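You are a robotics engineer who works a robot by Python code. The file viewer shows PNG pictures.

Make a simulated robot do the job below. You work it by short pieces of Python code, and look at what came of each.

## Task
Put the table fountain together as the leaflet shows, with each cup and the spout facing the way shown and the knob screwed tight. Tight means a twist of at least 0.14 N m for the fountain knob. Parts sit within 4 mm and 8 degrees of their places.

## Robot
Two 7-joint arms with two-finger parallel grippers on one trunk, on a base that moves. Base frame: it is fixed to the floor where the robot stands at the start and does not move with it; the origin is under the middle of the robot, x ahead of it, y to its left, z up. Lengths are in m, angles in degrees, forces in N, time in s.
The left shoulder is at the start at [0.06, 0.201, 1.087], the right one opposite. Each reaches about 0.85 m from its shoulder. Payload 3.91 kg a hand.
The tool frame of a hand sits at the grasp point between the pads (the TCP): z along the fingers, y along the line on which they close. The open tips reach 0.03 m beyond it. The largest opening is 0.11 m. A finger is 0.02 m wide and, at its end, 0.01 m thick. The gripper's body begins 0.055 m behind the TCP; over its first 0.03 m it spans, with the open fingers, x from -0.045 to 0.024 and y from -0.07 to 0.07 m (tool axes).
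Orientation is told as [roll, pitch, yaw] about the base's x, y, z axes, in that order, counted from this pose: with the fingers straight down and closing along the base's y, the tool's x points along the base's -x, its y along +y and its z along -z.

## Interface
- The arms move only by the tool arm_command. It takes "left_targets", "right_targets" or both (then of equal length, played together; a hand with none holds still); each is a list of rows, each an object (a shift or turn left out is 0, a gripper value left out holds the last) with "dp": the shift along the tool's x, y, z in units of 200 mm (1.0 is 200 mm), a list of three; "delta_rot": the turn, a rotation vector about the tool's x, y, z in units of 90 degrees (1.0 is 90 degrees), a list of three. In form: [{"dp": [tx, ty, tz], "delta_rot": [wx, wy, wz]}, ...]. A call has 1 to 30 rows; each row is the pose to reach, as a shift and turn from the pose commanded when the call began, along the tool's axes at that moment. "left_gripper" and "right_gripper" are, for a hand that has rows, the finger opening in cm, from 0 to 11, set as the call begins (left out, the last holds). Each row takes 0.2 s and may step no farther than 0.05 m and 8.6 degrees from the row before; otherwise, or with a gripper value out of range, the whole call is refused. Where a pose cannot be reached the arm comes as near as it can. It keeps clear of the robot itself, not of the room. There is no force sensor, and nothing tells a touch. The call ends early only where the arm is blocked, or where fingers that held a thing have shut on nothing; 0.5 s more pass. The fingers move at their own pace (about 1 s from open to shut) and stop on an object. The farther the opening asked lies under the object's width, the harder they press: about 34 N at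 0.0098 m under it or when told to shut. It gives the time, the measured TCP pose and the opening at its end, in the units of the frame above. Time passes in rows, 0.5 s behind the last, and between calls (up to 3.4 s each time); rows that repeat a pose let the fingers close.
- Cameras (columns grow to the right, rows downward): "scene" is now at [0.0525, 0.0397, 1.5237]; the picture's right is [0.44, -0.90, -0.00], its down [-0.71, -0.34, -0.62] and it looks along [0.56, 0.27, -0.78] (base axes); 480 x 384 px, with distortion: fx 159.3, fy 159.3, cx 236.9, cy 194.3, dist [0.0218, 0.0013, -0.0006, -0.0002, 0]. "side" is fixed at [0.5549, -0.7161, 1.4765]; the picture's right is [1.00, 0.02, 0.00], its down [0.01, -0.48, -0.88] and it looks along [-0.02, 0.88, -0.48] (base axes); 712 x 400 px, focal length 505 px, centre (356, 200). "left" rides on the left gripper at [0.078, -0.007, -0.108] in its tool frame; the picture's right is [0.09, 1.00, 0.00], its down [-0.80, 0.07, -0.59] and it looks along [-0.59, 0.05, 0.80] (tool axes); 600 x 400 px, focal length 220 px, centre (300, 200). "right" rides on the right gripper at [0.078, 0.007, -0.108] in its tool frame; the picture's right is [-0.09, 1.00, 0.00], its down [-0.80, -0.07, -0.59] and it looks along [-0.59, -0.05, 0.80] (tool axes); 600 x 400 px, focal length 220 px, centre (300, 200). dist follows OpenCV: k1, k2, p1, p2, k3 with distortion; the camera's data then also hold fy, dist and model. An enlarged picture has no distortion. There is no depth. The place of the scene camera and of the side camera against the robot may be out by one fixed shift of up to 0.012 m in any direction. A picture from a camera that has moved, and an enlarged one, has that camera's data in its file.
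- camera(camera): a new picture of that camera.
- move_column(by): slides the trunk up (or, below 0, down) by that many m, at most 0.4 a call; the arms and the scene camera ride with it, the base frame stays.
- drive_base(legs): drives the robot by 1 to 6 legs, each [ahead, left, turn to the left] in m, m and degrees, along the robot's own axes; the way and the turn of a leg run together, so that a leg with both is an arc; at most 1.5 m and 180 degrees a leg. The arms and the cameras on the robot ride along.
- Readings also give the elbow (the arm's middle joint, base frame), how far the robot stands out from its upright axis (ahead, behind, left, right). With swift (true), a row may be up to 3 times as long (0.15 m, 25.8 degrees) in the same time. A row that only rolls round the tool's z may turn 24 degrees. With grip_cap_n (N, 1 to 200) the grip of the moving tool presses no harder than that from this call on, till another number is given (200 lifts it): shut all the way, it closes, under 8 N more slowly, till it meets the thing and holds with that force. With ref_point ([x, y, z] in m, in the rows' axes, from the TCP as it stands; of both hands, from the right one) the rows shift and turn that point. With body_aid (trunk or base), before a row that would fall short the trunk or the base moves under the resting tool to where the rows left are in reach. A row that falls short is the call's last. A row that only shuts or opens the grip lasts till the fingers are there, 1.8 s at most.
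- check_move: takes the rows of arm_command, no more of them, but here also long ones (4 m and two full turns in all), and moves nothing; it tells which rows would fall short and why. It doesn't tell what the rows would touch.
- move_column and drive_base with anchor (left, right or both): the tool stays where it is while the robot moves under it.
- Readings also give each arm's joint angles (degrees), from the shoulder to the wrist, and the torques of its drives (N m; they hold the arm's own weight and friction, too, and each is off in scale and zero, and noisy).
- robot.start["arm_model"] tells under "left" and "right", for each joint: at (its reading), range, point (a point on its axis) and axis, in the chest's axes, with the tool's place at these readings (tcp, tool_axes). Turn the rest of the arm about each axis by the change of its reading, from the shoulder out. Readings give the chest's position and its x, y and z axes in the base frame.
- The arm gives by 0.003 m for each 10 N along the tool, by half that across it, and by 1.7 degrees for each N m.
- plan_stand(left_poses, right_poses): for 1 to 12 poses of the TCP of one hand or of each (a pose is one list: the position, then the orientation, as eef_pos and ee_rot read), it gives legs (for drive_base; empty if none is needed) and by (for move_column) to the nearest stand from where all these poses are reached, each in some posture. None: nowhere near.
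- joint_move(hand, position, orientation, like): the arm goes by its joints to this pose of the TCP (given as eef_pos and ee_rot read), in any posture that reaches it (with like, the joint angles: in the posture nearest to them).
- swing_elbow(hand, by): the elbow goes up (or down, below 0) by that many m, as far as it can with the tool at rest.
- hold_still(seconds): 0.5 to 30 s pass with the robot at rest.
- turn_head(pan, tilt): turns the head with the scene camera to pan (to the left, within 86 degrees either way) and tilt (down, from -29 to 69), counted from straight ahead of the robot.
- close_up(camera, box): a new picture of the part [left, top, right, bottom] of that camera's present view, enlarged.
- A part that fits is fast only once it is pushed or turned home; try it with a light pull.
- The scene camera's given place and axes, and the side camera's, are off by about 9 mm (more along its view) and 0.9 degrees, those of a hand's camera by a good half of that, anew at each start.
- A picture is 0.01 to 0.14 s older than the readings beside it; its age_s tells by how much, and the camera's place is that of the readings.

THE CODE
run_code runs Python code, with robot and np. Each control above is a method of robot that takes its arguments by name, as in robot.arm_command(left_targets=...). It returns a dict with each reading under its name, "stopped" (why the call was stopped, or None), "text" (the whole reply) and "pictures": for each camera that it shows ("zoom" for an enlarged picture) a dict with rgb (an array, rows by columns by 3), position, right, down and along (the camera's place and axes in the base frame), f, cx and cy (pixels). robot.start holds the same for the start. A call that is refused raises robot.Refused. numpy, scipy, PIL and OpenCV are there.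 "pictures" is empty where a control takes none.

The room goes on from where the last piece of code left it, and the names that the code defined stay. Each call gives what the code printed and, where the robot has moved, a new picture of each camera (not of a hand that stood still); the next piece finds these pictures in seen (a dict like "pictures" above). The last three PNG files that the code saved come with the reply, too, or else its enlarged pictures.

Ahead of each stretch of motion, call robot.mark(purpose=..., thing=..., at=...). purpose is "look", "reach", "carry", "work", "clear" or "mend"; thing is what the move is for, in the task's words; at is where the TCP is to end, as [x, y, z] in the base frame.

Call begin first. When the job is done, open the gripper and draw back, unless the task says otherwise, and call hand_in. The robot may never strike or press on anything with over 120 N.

Request:
begin()

```text
The code runs in /workdir/runs/start0.
clock: 0.0
left_eef_pos: [0.1727, 0.4608, 1.2144]
left_ee_rot: [0.0, 0.0, 0.0]
left_finger_gap: 0.1101
left_joint angles: [47.9, -22.3, -0.7, 96.0, -13.4, 91.0, -50.7]
left_joint torques: [-0.12, -4.38, 2.23, -6.49, -0.01, 0.08, 0.07]
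left_elbow: [-0.025, 0.2196, 1.4123]
right_eef_pos: [0.3257, -0.2951, 1.2228]
right_ee_rot: [-0.1, 0.1, 0.0]
right_finger_gap: 0.1102
right_joint angles: [13.8, -7.8, 17.2, 94.4, -17.8, 94.1, 2.1]
right_joint torques: [-0.8, -7.6, 1.81, -5.0, -0.01, 0.01, 0.03]
right_elbow: [0.0166, -0.3084, 1.4032]
trunk travel left (down, up): [-0.531, 0.059]
robot x, y, heading: [-0.0007, 0.0007, 0.2]
stands out: [0.372, 0.287, 0.531, 0.366]
chest position: [-0.0003, 0.0001, 1.0872]
chest axes: [[1.0, 0.0, -0.0004], [0.0, 1.0, -0.0001], [0.0004, 0.0001, 1.0]]
head pan, tilt: [25.8, 51.6]
at 0 s; pictures: scene, right, left, side
```

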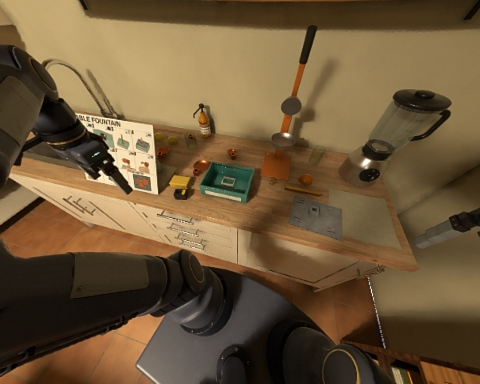

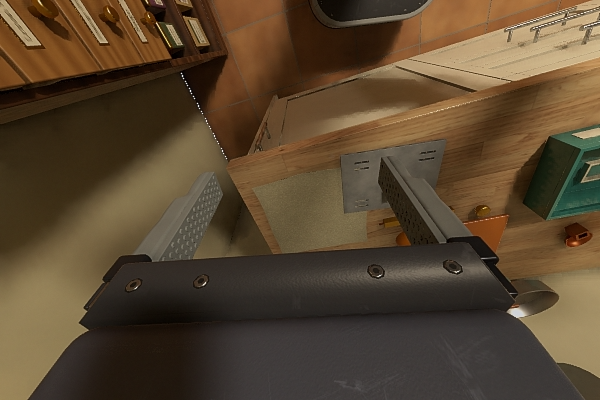

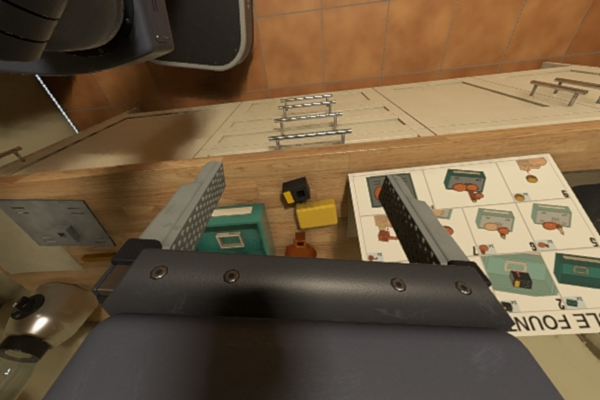

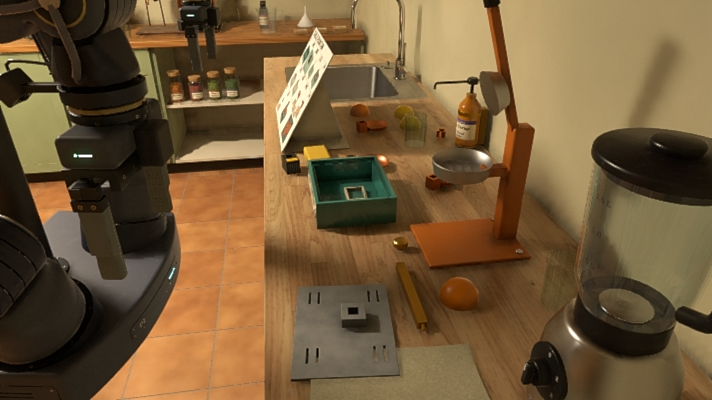

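```python
from PIL import Image
import cv2
def save(p,name):
    Image.fromarray(p['rgb']).save(name)
print(robot.start.keys())
for k,v in robot.start['pictures'].items():
    print(k,{a:b for a,b in v.items() if a!='rgb'})
print(robot.start['arm_model'])
r=robot.close_up(camera='scene',box=[65,105,175,200])
print(r['text'])
z=r['pictures']['zoom'];print(z['rgb'].shape,{a:b for a,b in z.items() if a!='rgb'})
save(z,'a.png')
r=robot.close_up(camera='left',box=[340,140,600,340])
z=r['pictures']['zoom']
Image.fromarray(z['rgb'][::-1,::-1]).save('b.png')
r=robot.close_up(camera='scene',box=[150,120,350,250])
z=r['pictures']['zoom'];save(z,'c.png')
```

```text
dict_keys(['stopped', 'text', 'clock', 'left_eef_pos', 'left_ee_rot', 'left_finger_gap', 'left_joint angles', 'left_joint torques', 'left_elbow', 'right_eef_pos', 'right_ee_rot', 'right_finger_gap', 'right_joint angles', 'right_joint torques', 'right_elbow', 'trunk travel left (down, up)', 'robot x, y, heading', 'stands out', 'chest position', 'chest axes', 'head pan, tilt', 'pictures', 'arm_model'])
scene {'position': array([0.0525, 0.0397, 1.5237]), 'right': array([ 4.356e-01, -9.001e-01, -1.000e-04]), 'down': array([-0.7054, -0.3413, -0.6212]), 'along': array([ 0.5591,  0.2707, -0.7837]), 'f': 159.3, 'cx': 236.9, 'cy': 194.3, 'fy': 159.3, 'dist': array([ 0.0218,  0.0013, -0.0006, -0.0002,  0.    ]), 'model': 'radial', 'age_s': 0.024}
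right {'position': array([ 0.2495, -0.2867,  1.3304]), 'right': array([ 8.760e-02,  9.961e-01, -8.000e-04]), 'down': array([ 0.8015, -0.0701,  0.5939]), 'along': array([ 0.5916, -0.0526, -0.8045]), 'f': 220.2, 'cx': 300.0, 'cy': 200.0, 'age_s': 0.035}
left {'position': array([0.0949, 0.4541, 1.3208]), 'right': array([-8.690e-02,  9.962e-01, -5.000e-04]), 'down': array([0.802 , 0.0703, 0.5932]), 'along': array([ 0.591 ,  0.0511, -0.8051]), 'f': 220.2, 'cx': 300.0, 'cy': 200.0, 'age_s': 0.029}
side {'position': array([ 0.5549, -0.7161,  1.4765]), 'right': array([0.9997, 0.0249, 0.    ]), 'down': array([ 0.012 , -0.4814, -0.8764]), 'along': array([-0.0219,  0.8761, -0.4815]), 'f': 505.4, 'cx': 356.0, 'cy': 200.0, 'age_s': 0.042}
{'left': {'at': [47.94, -22.3, -0.74, 95.96, -13.37, 90.98, -50.72], 'range': [[-129.0, 129.0], [-84.0, 118.0], [-147.0, 147.0], [2.0, 152.0], [-164.0, 164.0], [-115.0, 115.0], [-172.0, 172.0]], 'point': [[0.0596, 0.1461, -0.1509], [0.0595, 0.2013, 0.0003], [0.0337, 0.2066, 0.0982], [-0.0265, 0.219, 0.3267], [0.0367, 0.2963, 0.3284], [0.171, 0.4605, 0.3321], [0.171, 0.4605, 0.2621]], 'axis': [[-0.0004, 0.3428, 0.9394], [-0.7424, 0.6293, -0.23], [0.2546, -0.0525, -0.9656], [-0.7504, 0.6191, -0.2315], [-0.6331, -0.7739, -0.0174], [-0.774, 0.6332, -0.0003], [-0.0004, 0.0, 1.0]], 'slides': [False, False, False, False, False, False, False], 'tcp': [0.1711, 0.4605, 0.1271], 'tool_axes': [[-1.0, 0.0001, -0.0004], [0.0001, 1.0, 0.0001], [0.0004, 0.0, -1.0]]}, 'right': {'at': [13.82, -7.81, 17.25, 94.38, -17.76, 94.06, 2.13], 'range': [[-129.0, 129.0], [-84.0, 118.0], [-147.0, 147.0], [2.0, 152.0], [-164.0, 164.0], [-115.0, 115.0], [-172.0, 172.0]], 'point': [[0.0596, -0.1463, -0.151], [0.0595, -0.2015, 0.0002], [0.0461, -0.2329, 0.0957], [0.0148, -0.3061, 0.3185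], [0.1143, -0.3024, 0.3256], [0.3258, -0.2945, 0.3408], [0.3258, -0.2945, 0.2708]], 'axis': [[0.0004, 0.343, -0.9394], [0.2388, 0.9121, 0.3332], [-0.1324, -0.3093, 0.9417], [-0.0572, 0.9509, 0.3043], [0.9968, 0.0371, 0.0713], [-0.0372, 0.9993, 0.0], [0.0004, 0.0001, -1.0]], 'slides': [False, False, False, False, False, False, False], 'tcp': [0.3259, -0.2945, 0.1358], 'tool_axes': [[-1.0, 0.0, -0.0004], [0.0, 1.0, 0.0001], [0.0004, 0.0001, -1.0]]}}
4.09 times; it has an f, cx and cy of its own
(384, 480, 3) {'position': array([0.0525, 0.0397, 1.5237]), 'right': array([ 4.356e-01, -9.001e-01, -1.000e-04]), 'down': array([-0.7054, -0.3413, -0.6212]), 'along': array([ 0.5591,  0.2707, -0.7837]), 'f': 651.0, 'cx': 707.2, 'cy': 360.8, 'age_s': 0.024}
at 0 s; pictures: a.png, b.png, c.png
```

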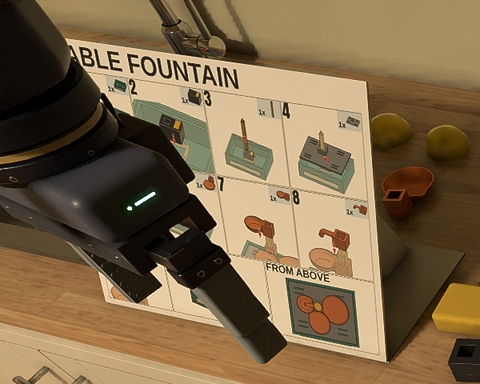

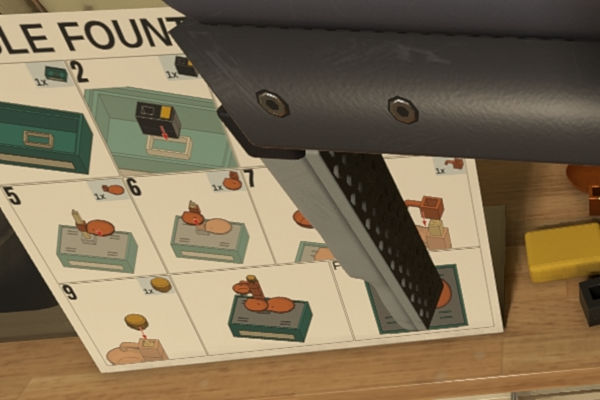

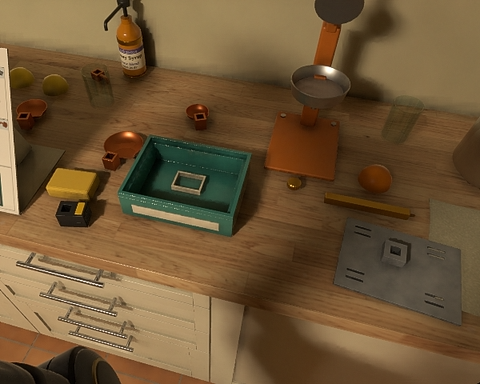

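```python
def zoom(cam,box,name=None,flip=False,scale=1):
    r=robot.close_up(camera=cam,box=list(box))
    z=r['pictures']['zoom']
    if name:
        im=z['rgb'][::-1,::-1] if flip else z['rgb']
        im=Image.fromarray(np.ascontiguousarray(im))
        if scale!=1: im=im.resize((int(im.width*scale),int(im.height*scale)),Image.LANCZOS)
        im.save(name)
    return z
zoom('scene',[105,118,165,166],'a.png',scale=2)
zoom('scene',[112,152,167,196],'b.png',scale=2)
zoom('left',[470,230,600,330],'c.png',flip=True,scale=2)
```

```text
at 0 s; pictures: a.png, b.png, c.png
```

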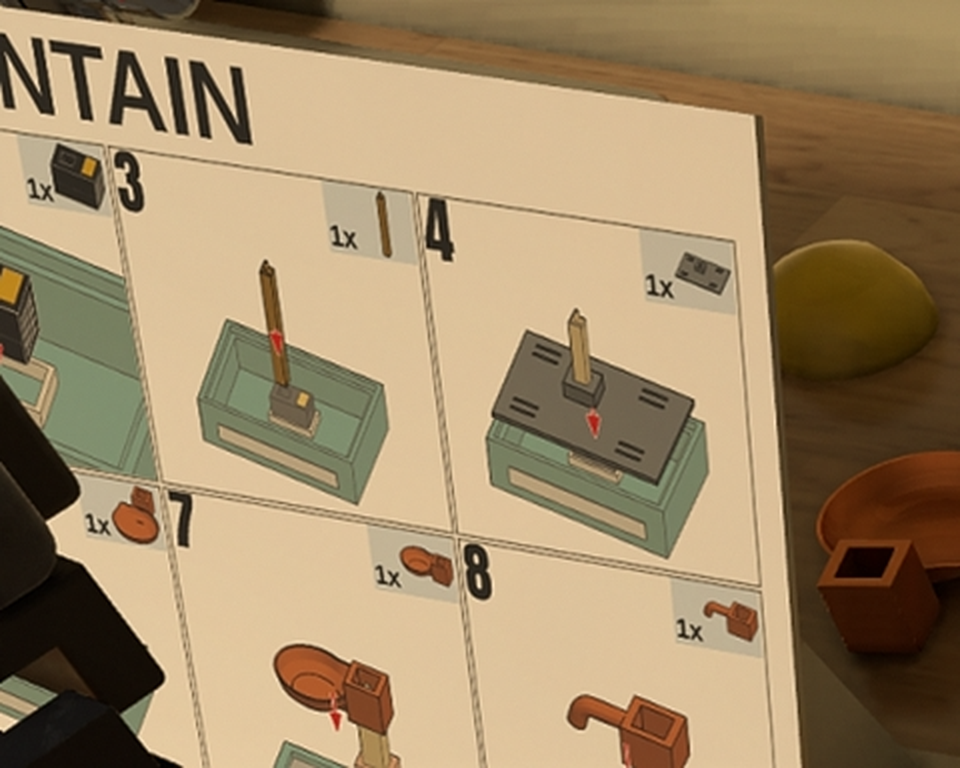

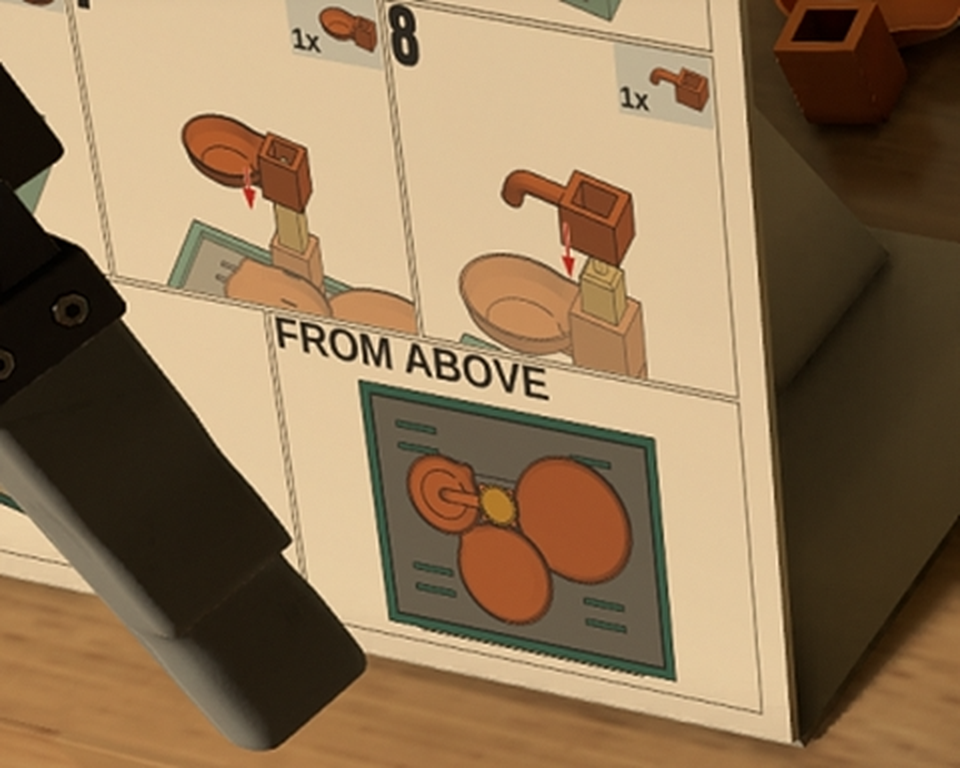

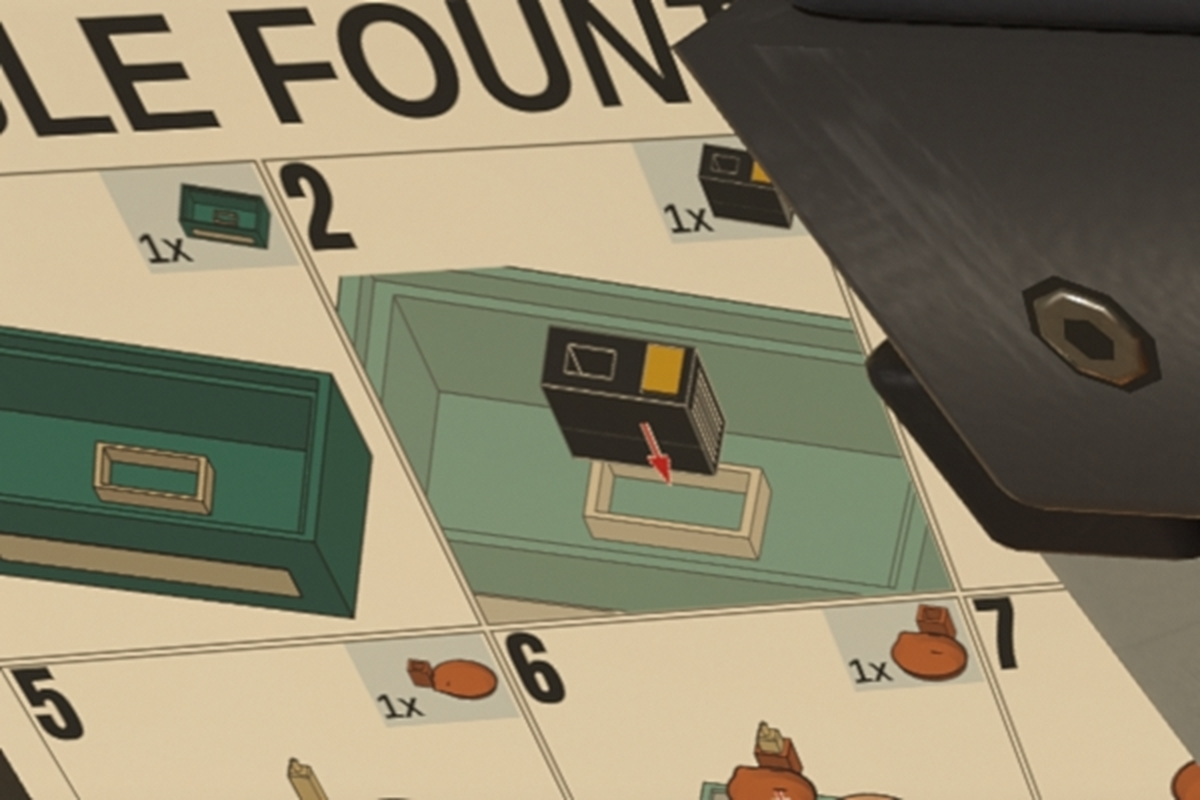

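```python
zoom('left',[490,190,590,257],'a.png',flip=True,scale=2)
zoom('left',[420,180,520,247],'b.png',flip=True,scale=2)
zoom('left',[420,145,570,215],'c.png',flip=True,scale=2)
```

```text
at 0 s; pictures: a.png, b.png, c.png
```

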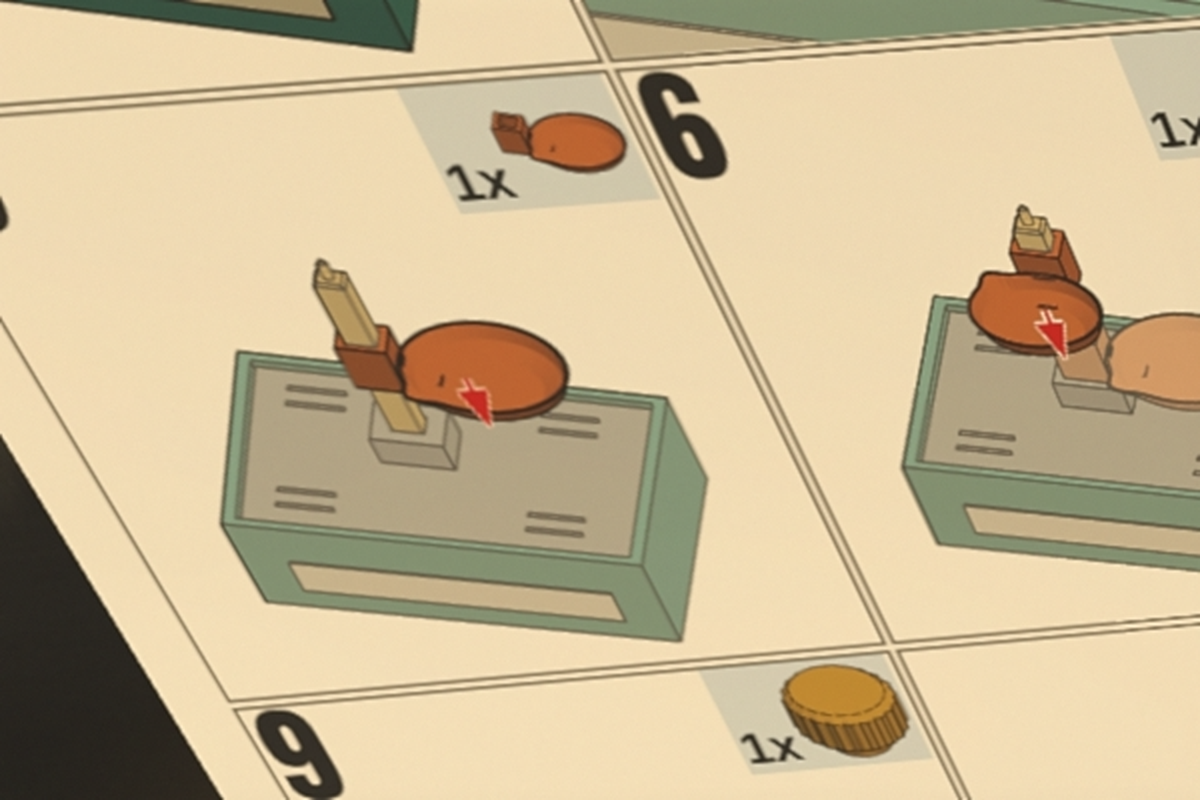

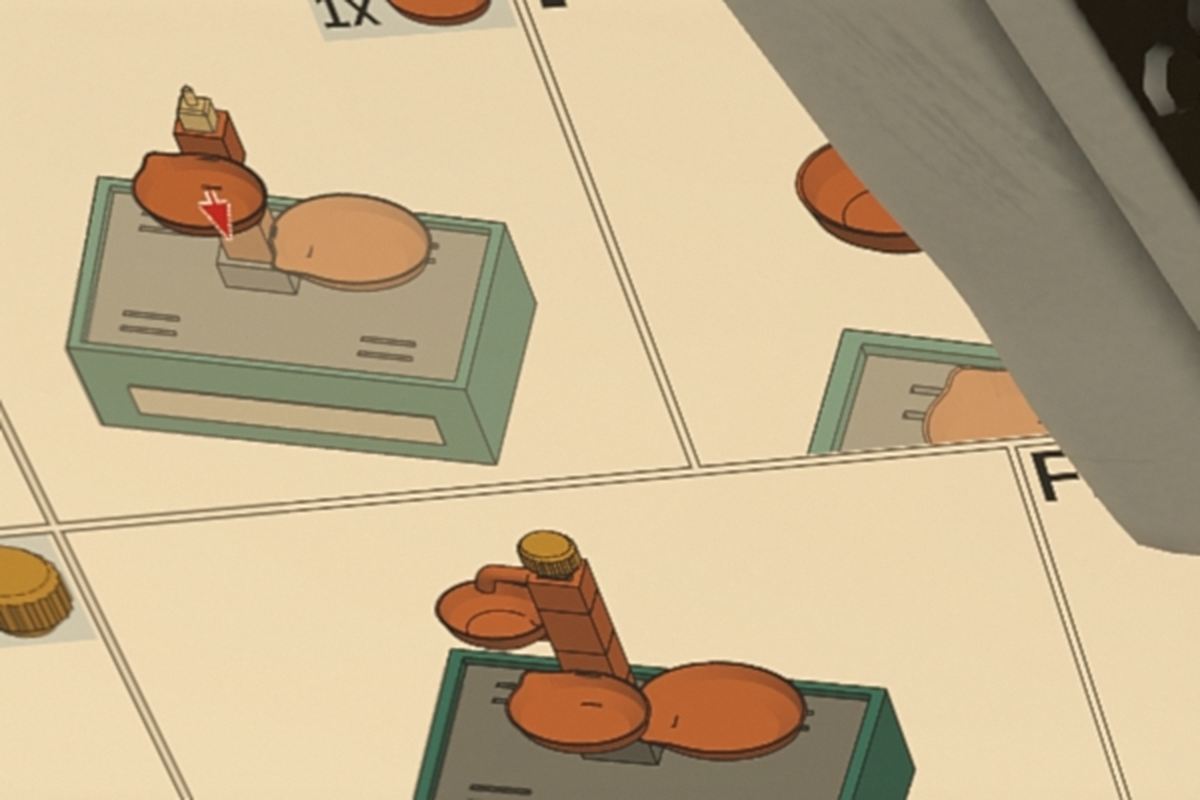

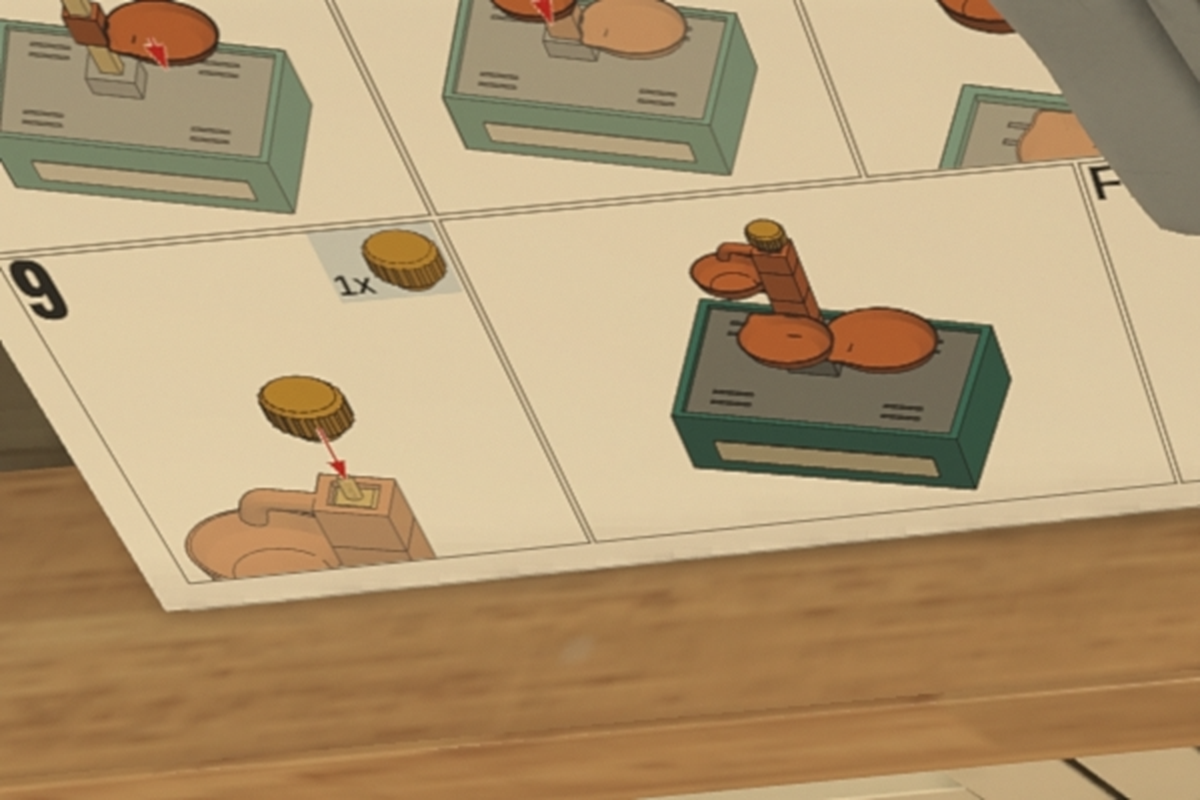

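```python
Z={}
Z['s1']=zoom('side',[265,120,445,235],'a.png',scale=2)
Z['s2']=zoom('side',[280,230,500,390],'b.png',scale=2)
Z['s3']=zoom('side',[335,95,475,195],'c.png',scale=2)
```

```text
at 0 s; pictures: a.png, b.png, c.png
```

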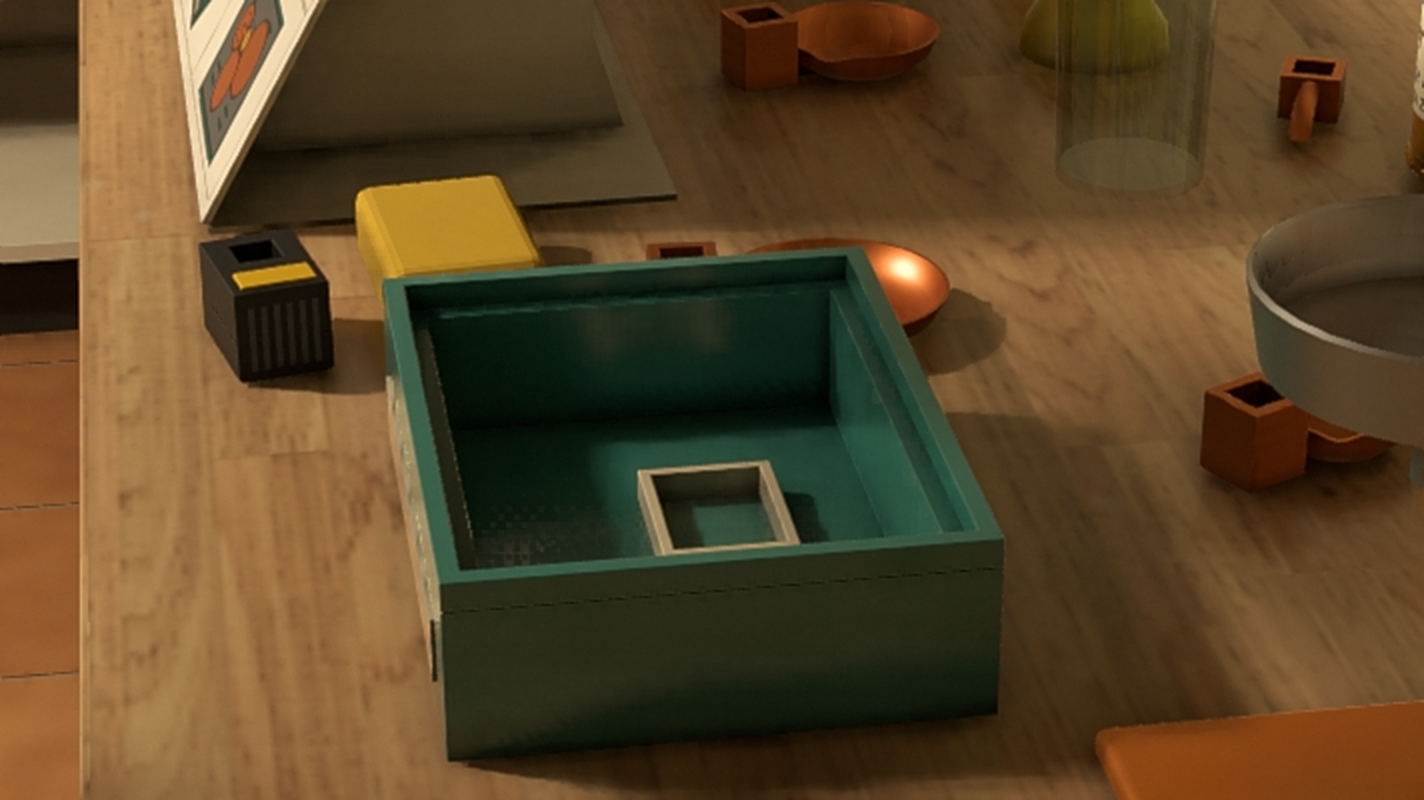

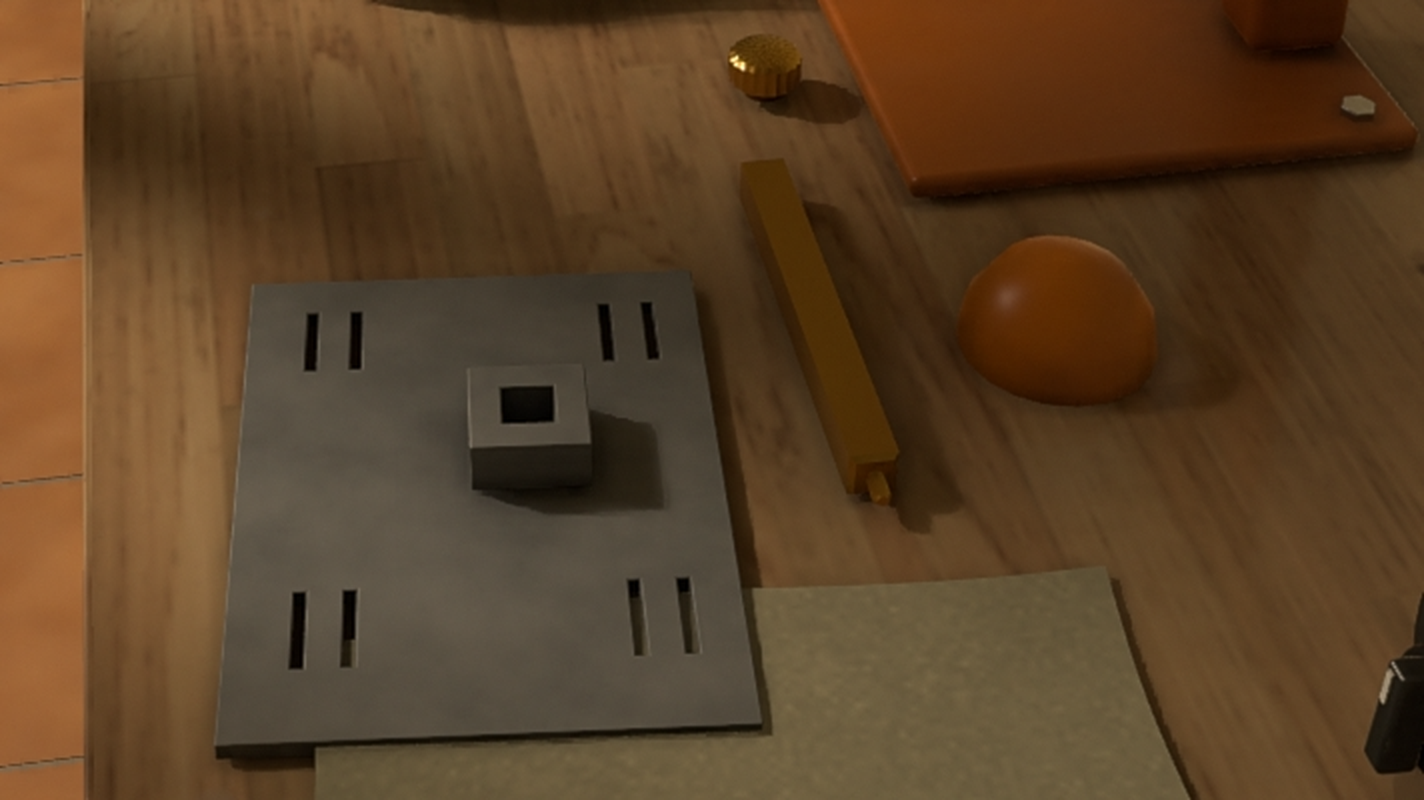

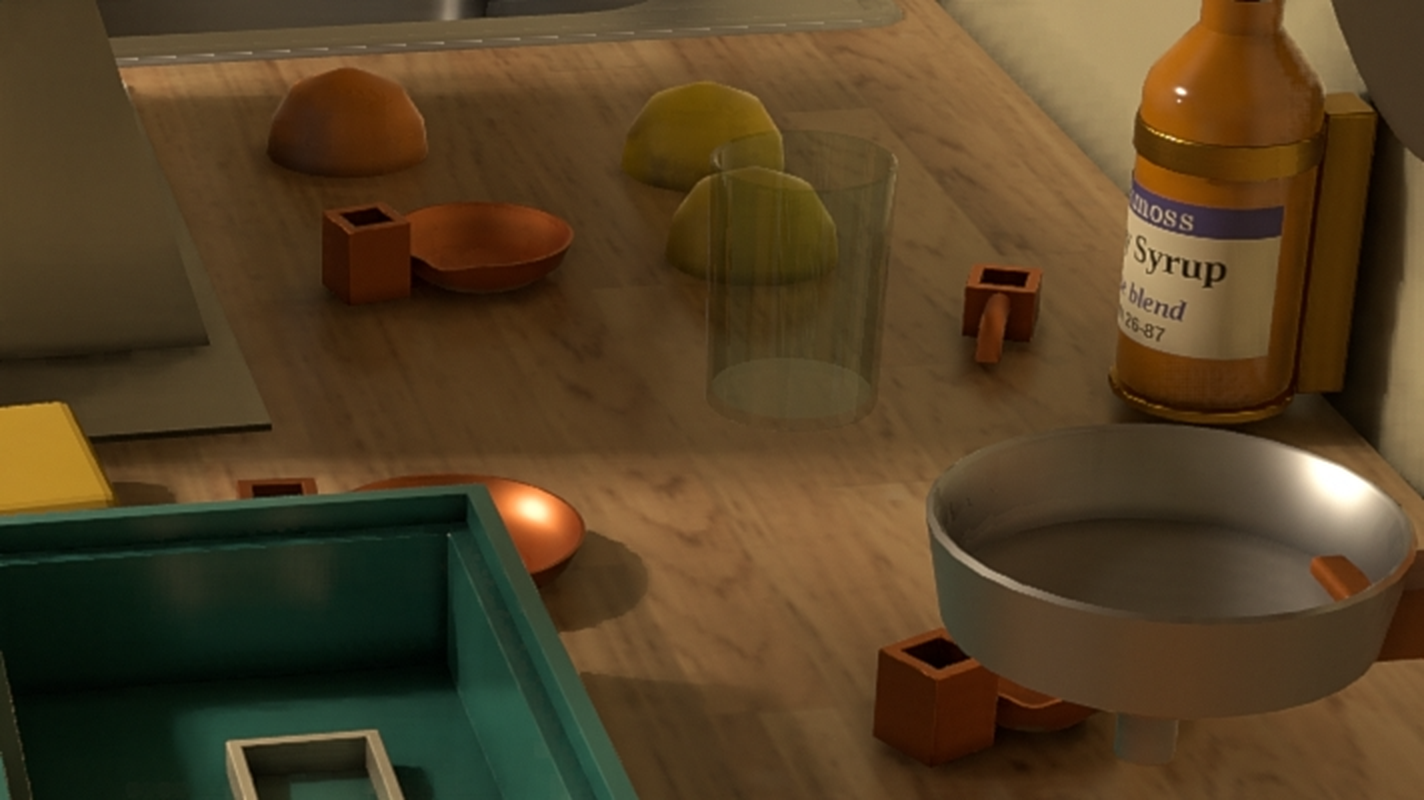

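```python
Z['h1']=zoom('scene',[165,150,260,215],'a.png',scale=2.5)
Z['h2']=zoom('scene',[262,165,352,245],'b.png',scale=2.5)
Z['h3']=zoom('scene',[150,120,245,190],'c.png',scale=2.5)
```

```text
at 0 s; pictures: a.png, b.png, c.png
```

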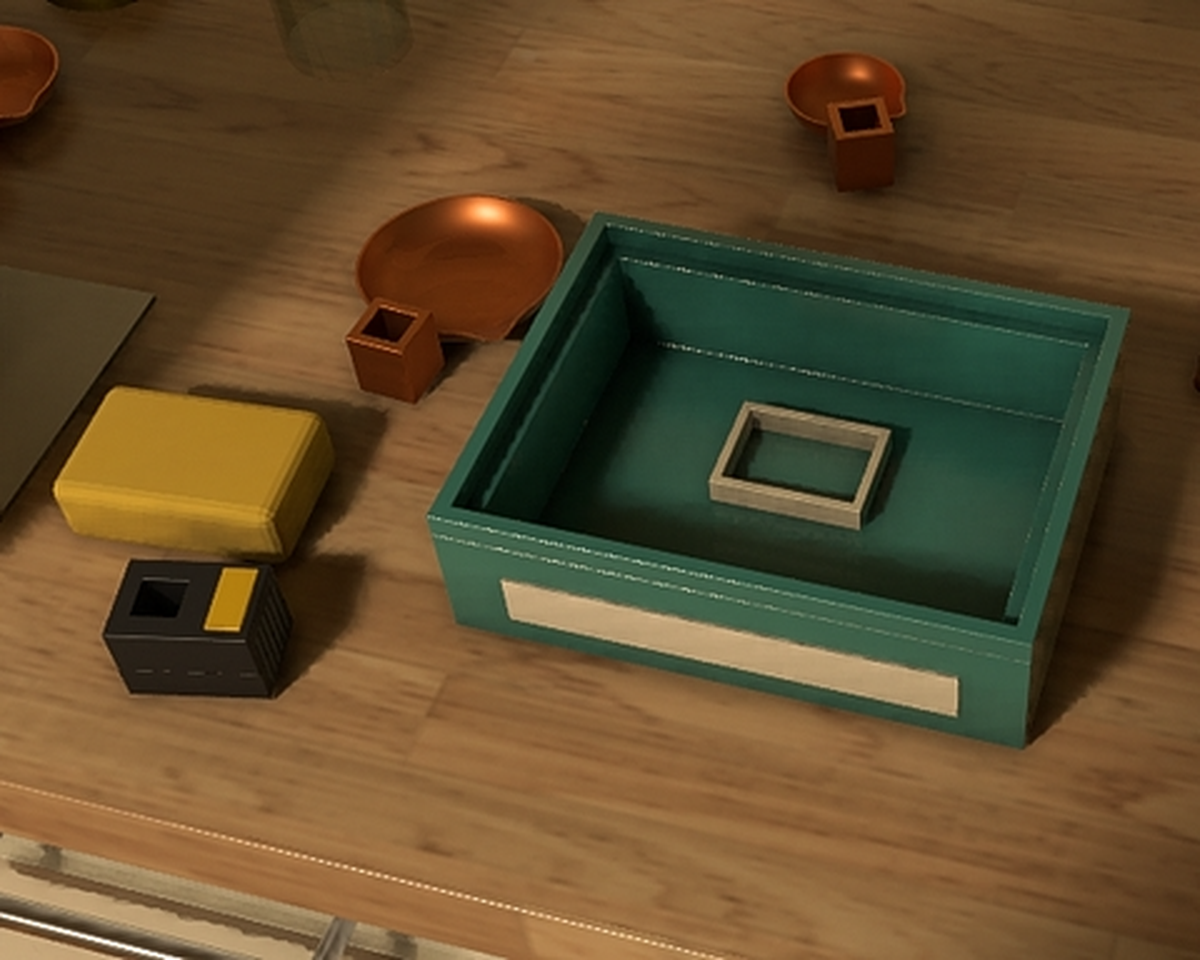

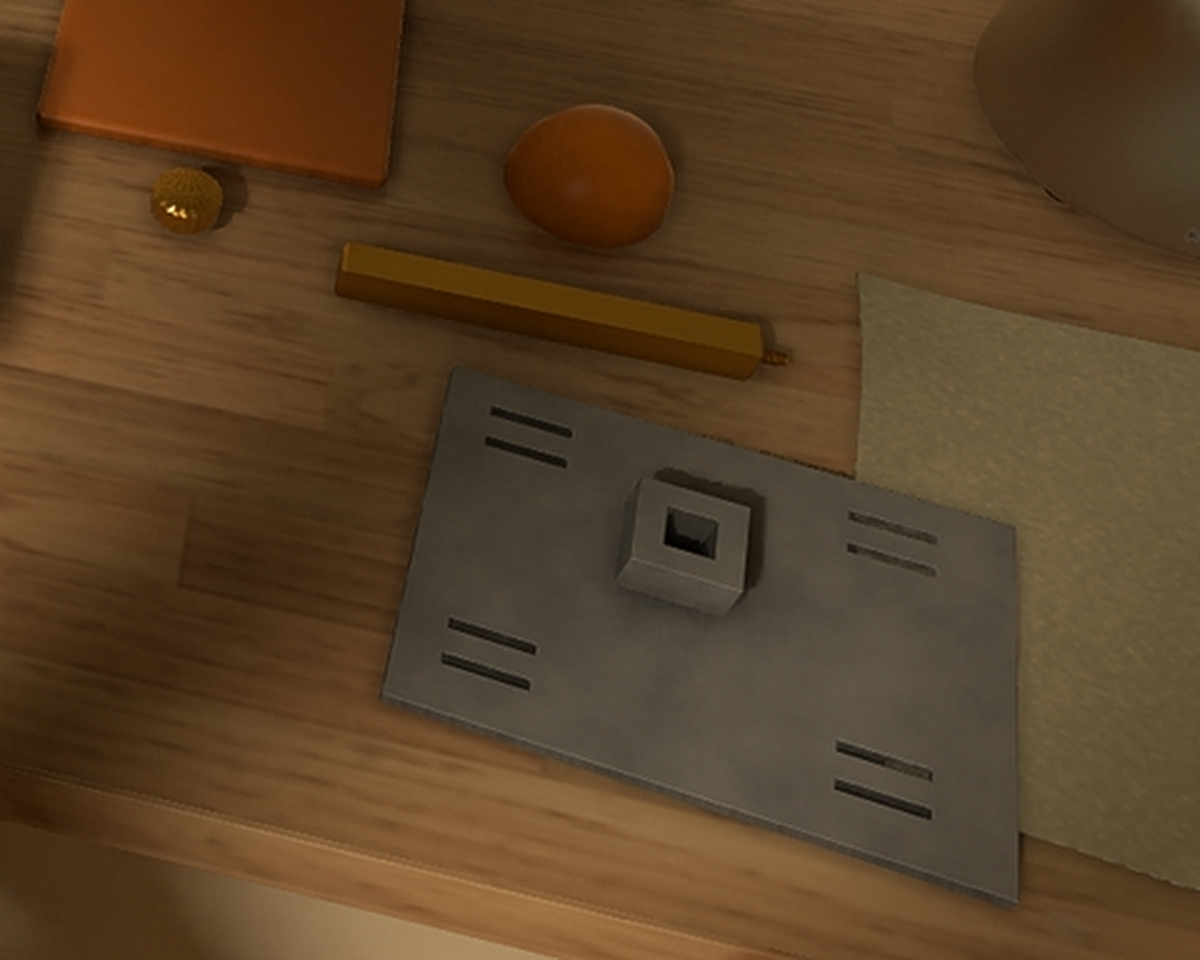

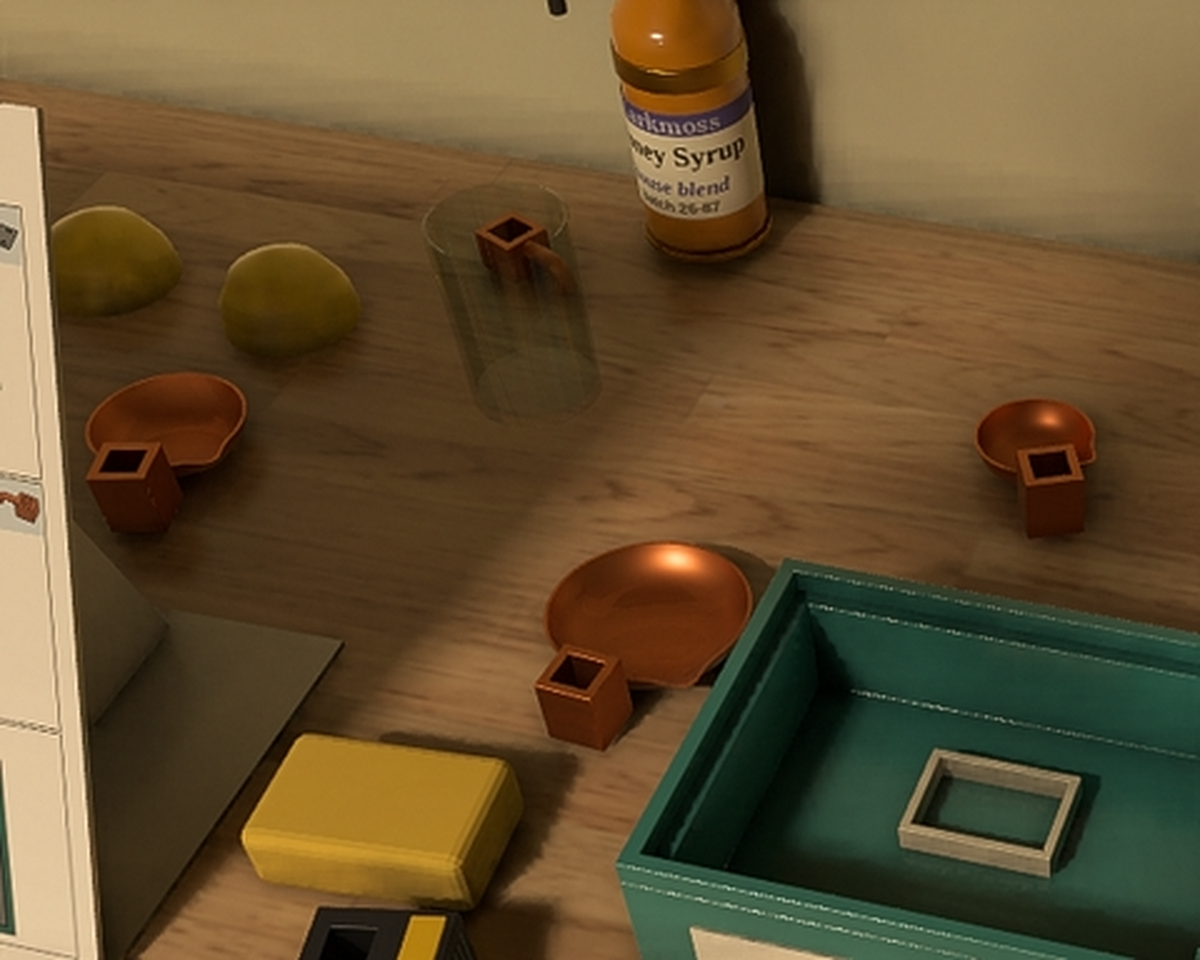

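```python
def ray(p,u,v,s=1):
    u=u/s;v=v/s
    d=p['along']+p['right']*(u-p['cx'])/p['f']+p['down']*(v-p['cy'])/p['f']
    return np.array(p['position']),d/np.linalg.norm(d)
def tri(rays):
    A=np.zeros((3,3));b=np.zeros(3)
    for o,d in rays:
        M=np.eye(3)-np.outer(d,d);A+=M;b+=M@o
    x=np.linalg.solve(A,b)
    return x,[float(np.linalg.norm(np.cross(x-o,d))) for o,d in rays]
def onz(r,z):
    o,d=r;return o+d*(z-o[2])/d[2]
np.set_printoptions(precision=4,suppress=True)
P={
'bas_top_FL':[('s1',385,281,2),('h1',428,515,2.5)],
'bas_top_FR':[('s1',440,585,2),('h1',1032,642,2.5)],
'bas_top_BR':[('s1',1004,538,2),('h1',1131,309,2.5)],
'bas_top_BL':[('s1',862,247,2),('h1',596,212,2.5)],
'bas_bot_FR':[('s1',448,762,2),('h1',1025,748,2.5)],
'fr_FL':[('s1',638,470,2),('h1',710,479,2.5)],
'fr_BL':[('s1',768,461,2),('h1',746,402,2.5)],
'pump_FL':[('s1',199,243,2),('h1',104,636,2.5)],
'pump_FR':[('s1',235,295,2),('h1',246,638,2.5)],
'pump_BR':[('s1',327,281,2),('h1',269,562,2.5)],
'pump_BL':[('s1',291,230,2),('h1',131,560,2.5)],
'pump_bFR':[('s1',241,381,2),('h1',272,697,2.5)],
'cov_FL':[('s2',252,285,2),('h2',382,695,2.5)],
'cov_BL':[('s2',690,271,2),('h2',453,367,2.5)],
'cov_BR':[('s2',762,724,2),('h2',1016,527,2.5)],
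'cov_FR':[('s2',216,746,2),('h2',1019,900,2.5)],
'boss_FL':[('s2',468,368,2),('h2',628,558,2.5)],
'boss_BL':[('s2',584,365,2),('h2',641,477,2.5)],
'boss_BR':[('s2',591,442,2),('h2',750,507,2.5)],
'boss_FR':[('s2',471,447,2),('h2',741,591,2.5)],
'ris_LF':[('s2',741,163,2),('h2',342,272,2.5)],
'ris_LB':[('s2',784,159,2),('h2',346,243,2.5)],
'ris_RF':[('s2',853,461,2),('h2',762,354,2.5)],
'ris_RB':[('s2',899,456,2),('h2',760,323,2.5)],
'knob':[('s2',765,51,2),('h2',186,188,2.5)],
'cupL':[('s3',278,489,2),('h3',577,672,2.5)],
'cupM':[('s3',366,216,2),('h3',123,461,2.5)],
'cupS':[('s3',938,654,2),('h3',1050,463,2.5)],
'spout':[('s3',1004,277,2),('h3',511,231,2.5)],
'glass_top':[('s3',805,160,2),('h3',496,218,2.5)],
'glass_bot':[('s3',792,398,2),('h3',537,385,2.5)],
}
for k,v in P.items():
    x,e=tri([ray(Z[a],u,w,s) for a,u,w,s in v]);print(k,x,np.round(e,4))
Z['l1']=zoom('left',[180,165,345,265],'a.png',scale=2)
Z['r1']=zoom('right',[330,125,510,250],'b.png',scale=2)
Z['r2']=zoom('right',[470,115,600,255],'c.png',scale=2)
```

```text
bas_top_FL [0.4128 0.407  0.9717] [0.0045 0.0045]
bas_top_FR [0.4533 0.1856 0.974 ] [0.0044 0.0044]
bas_top_BR [0.6202 0.2164 0.9761] [0.005 0.005]
bas_top_BL [0.58   0.437  0.9743] [0.0053 0.0053]
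bas_bot_FR [0.453  0.185  0.9123] [0.0037 0.0037]
fr_FL [0.5039 0.3445 0.9311] [0.0048 0.0048]
fr_BL [0.5478 0.3522 0.931 ] [0.0047 0.0047]
pump_FL [0.3311 0.4984 0.9446] [0.0039 0.0039]
pump_FR [0.352  0.4504 0.9455] [0.0043 0.0043]
pump_BR [0.3843 0.4642 0.9458] [0.0049 0.0049]
pump_BL [0.3641 0.513  0.9443] [0.0043 0.0043]
pump_bFR [0.3519 0.4494 0.9108] [0.0039 0.0039]
cov_FL [ 0.4376 -0.0159  0.9182] [0.0023 0.0023]
cov_BL [ 0.5918 -0.0043  0.9196] [0.0036 0.0036]
cov_BR [ 0.6062 -0.2105  0.9222] [0.003 0.003]
cov_FR [ 0.4534 -0.2221  0.9208] [0.0018 0.0018]
boss_FL [ 0.5172 -0.0798  0.9375] [0.003 0.003]
boss_BL [ 0.5548 -0.0776  0.9378] [0.0031 0.0031]
boss_BR [ 0.5574 -0.1155  0.9393] [0.0031 0.0031]
boss_FR [ 0.5201 -0.1181  0.9384] [0.0028 0.0028]
ris_LF [0.6119 0.0486 0.929 ] [0.0041 0.0041]
ris_LB [0.6279 0.0513 0.9292] [0.0041 0.0041]
ris_RF [ 0.64   -0.1114  0.931 ] [0.0042 0.0042]
ris_RB [ 0.655  -0.1085  0.9313] [0.0048 0.0048]
knob [0.6247 0.1197 0.9325] [0.0048 0.0048]
cupL [0.5132 0.5014 0.9425] [0.0043 0.0043]
cupM [0.5385 0.7686 0.941 ] [0.0057 0.0057]
cupS [0.717  0.3846 0.9441] [0.0063 0.0063]
spout [0.7796 0.7303 0.9336] [0.0062 0.0062]
glass_top [0.6951 0.6573 1.0051] [0.0069 0.0069]
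glass_bot [0.6961 0.6593 0.9136] [0.0069 0.0069]
at 0 s; pictures: a.png, b.png, c.png
```

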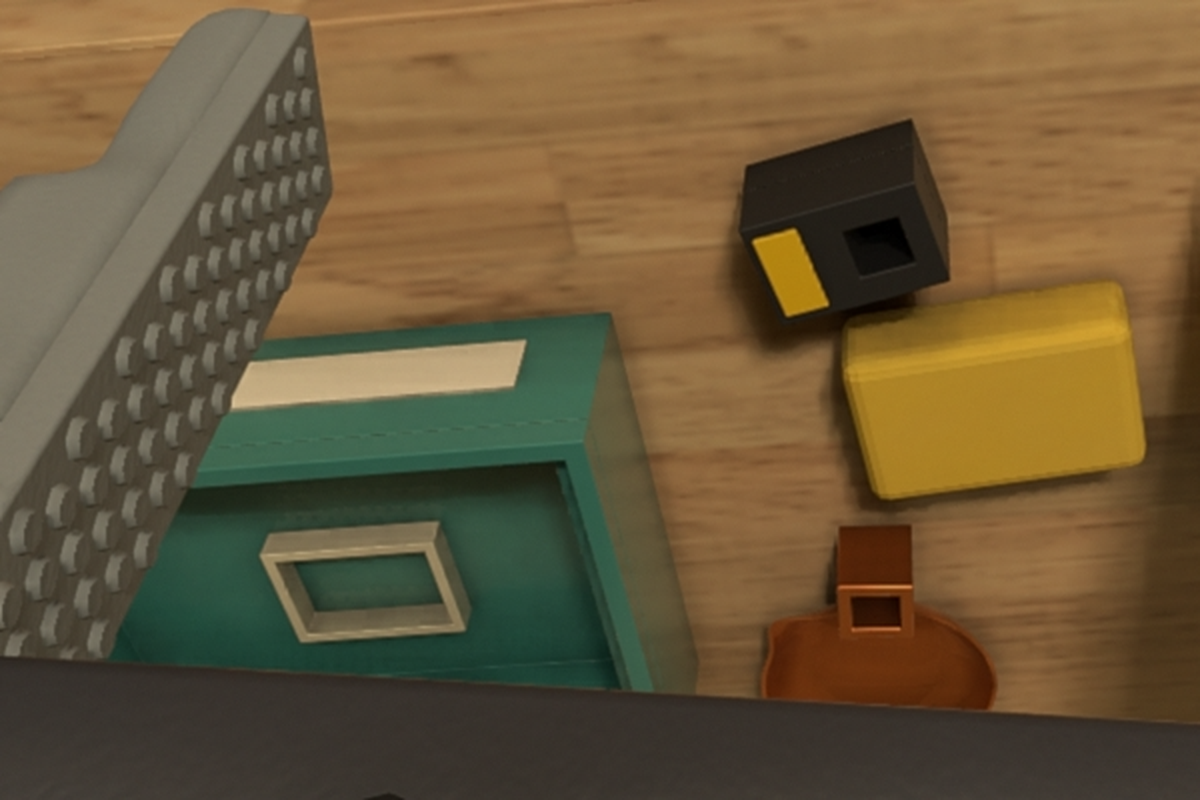

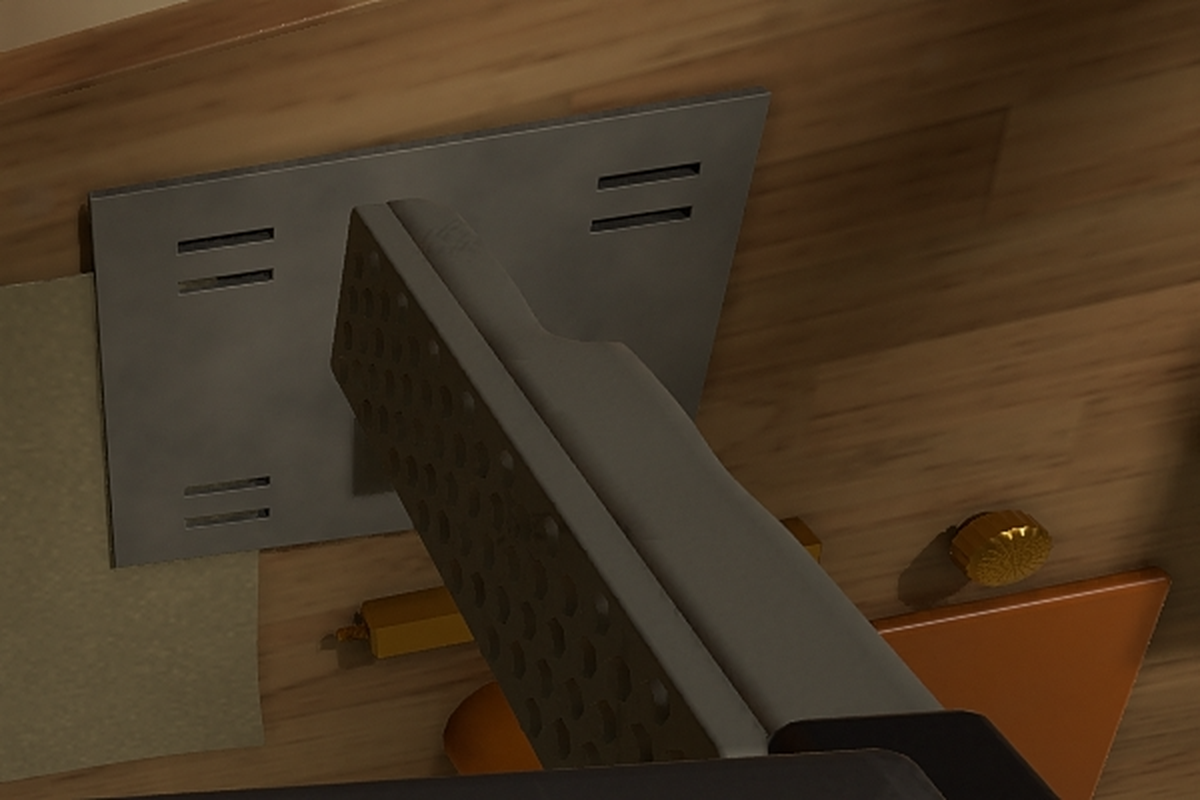

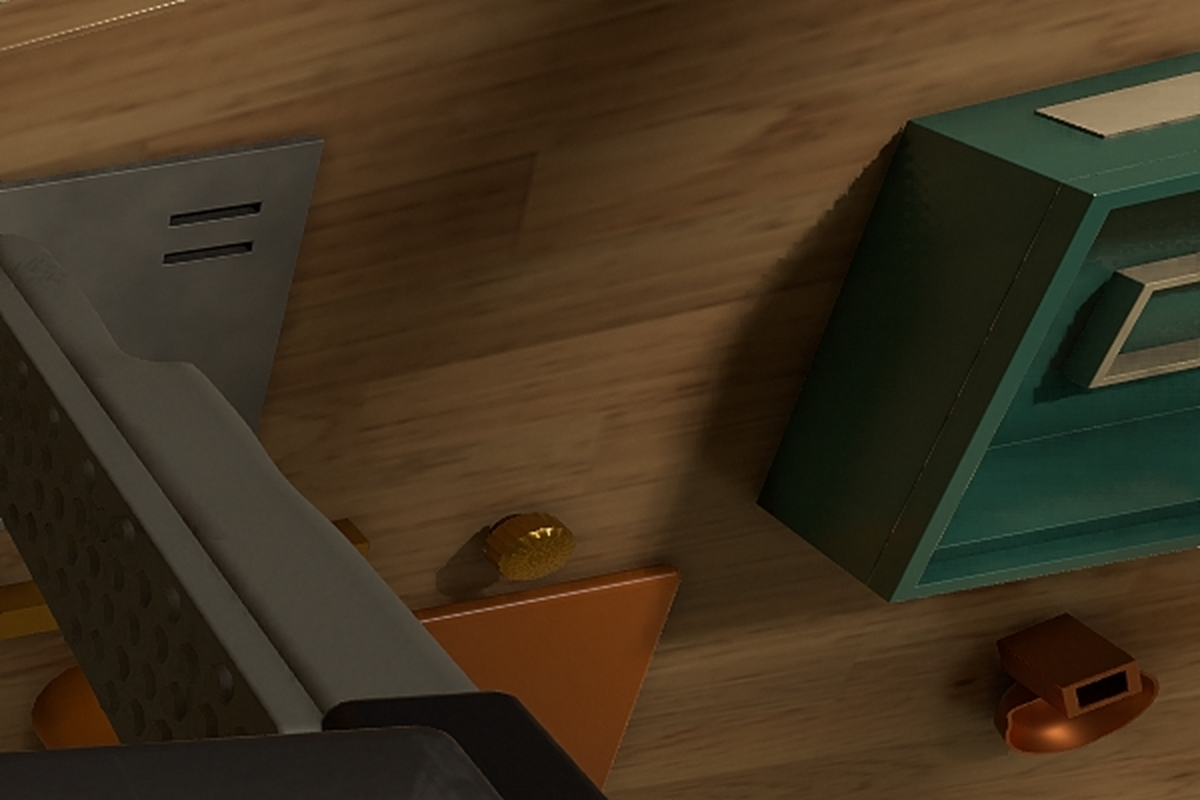

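```python
Z['s4']=zoom('side',[240,10,540,180],'a.png',scale=2)
Z['h4']=zoom('scene',[60,80,230,216],'b.png',scale=2.5)
Z['l2']=zoom('left',[0,0,330,220],'c.png',scale=2)
def ps(l=None,r=None):
    kw={}
    if l: kw['left_poses']=l
    if r: kw['right_poses']=r
    try:
        x=robot.plan_stand(**kw);print(x['text'])
    except Exception as e: print('ERR',e)
ps([[0.78,0.73,0.945,0,0,75]])
ps([[0.78,0.73,0.945,0,0,-105]])
ps([[0.78,0.73,0.945,0,0,75],[0.53,0.33,1.12,0,0,-80]])
ps([[0.717,0.385,0.95,0,0,35],[0.53,0.33,1.12,0,0,100],[0.5385,0.7686,0.95,0,0,20]])
ps([[0.358,0.481,0.95,0,0,23],[0.53,0.32,0.96,0,0,10]],[[0.634,-0.03,0.945,0,0,100],[0.53,0.33,1.12,0,0,10]])
```

```text
legs: None
by: None
legs: None
by: None
legs: None
by: None
legs: [[0.0, 0.3, 0.0], [0.0, 0.0, -30.0]]
by: 0.0
legs: [[0.075, 0.075, 0.0], [0.0, 0.0, 30.0]]
by: 0.0
at 0 s; pictures: scene, side, a.png, b.png, c.png
```

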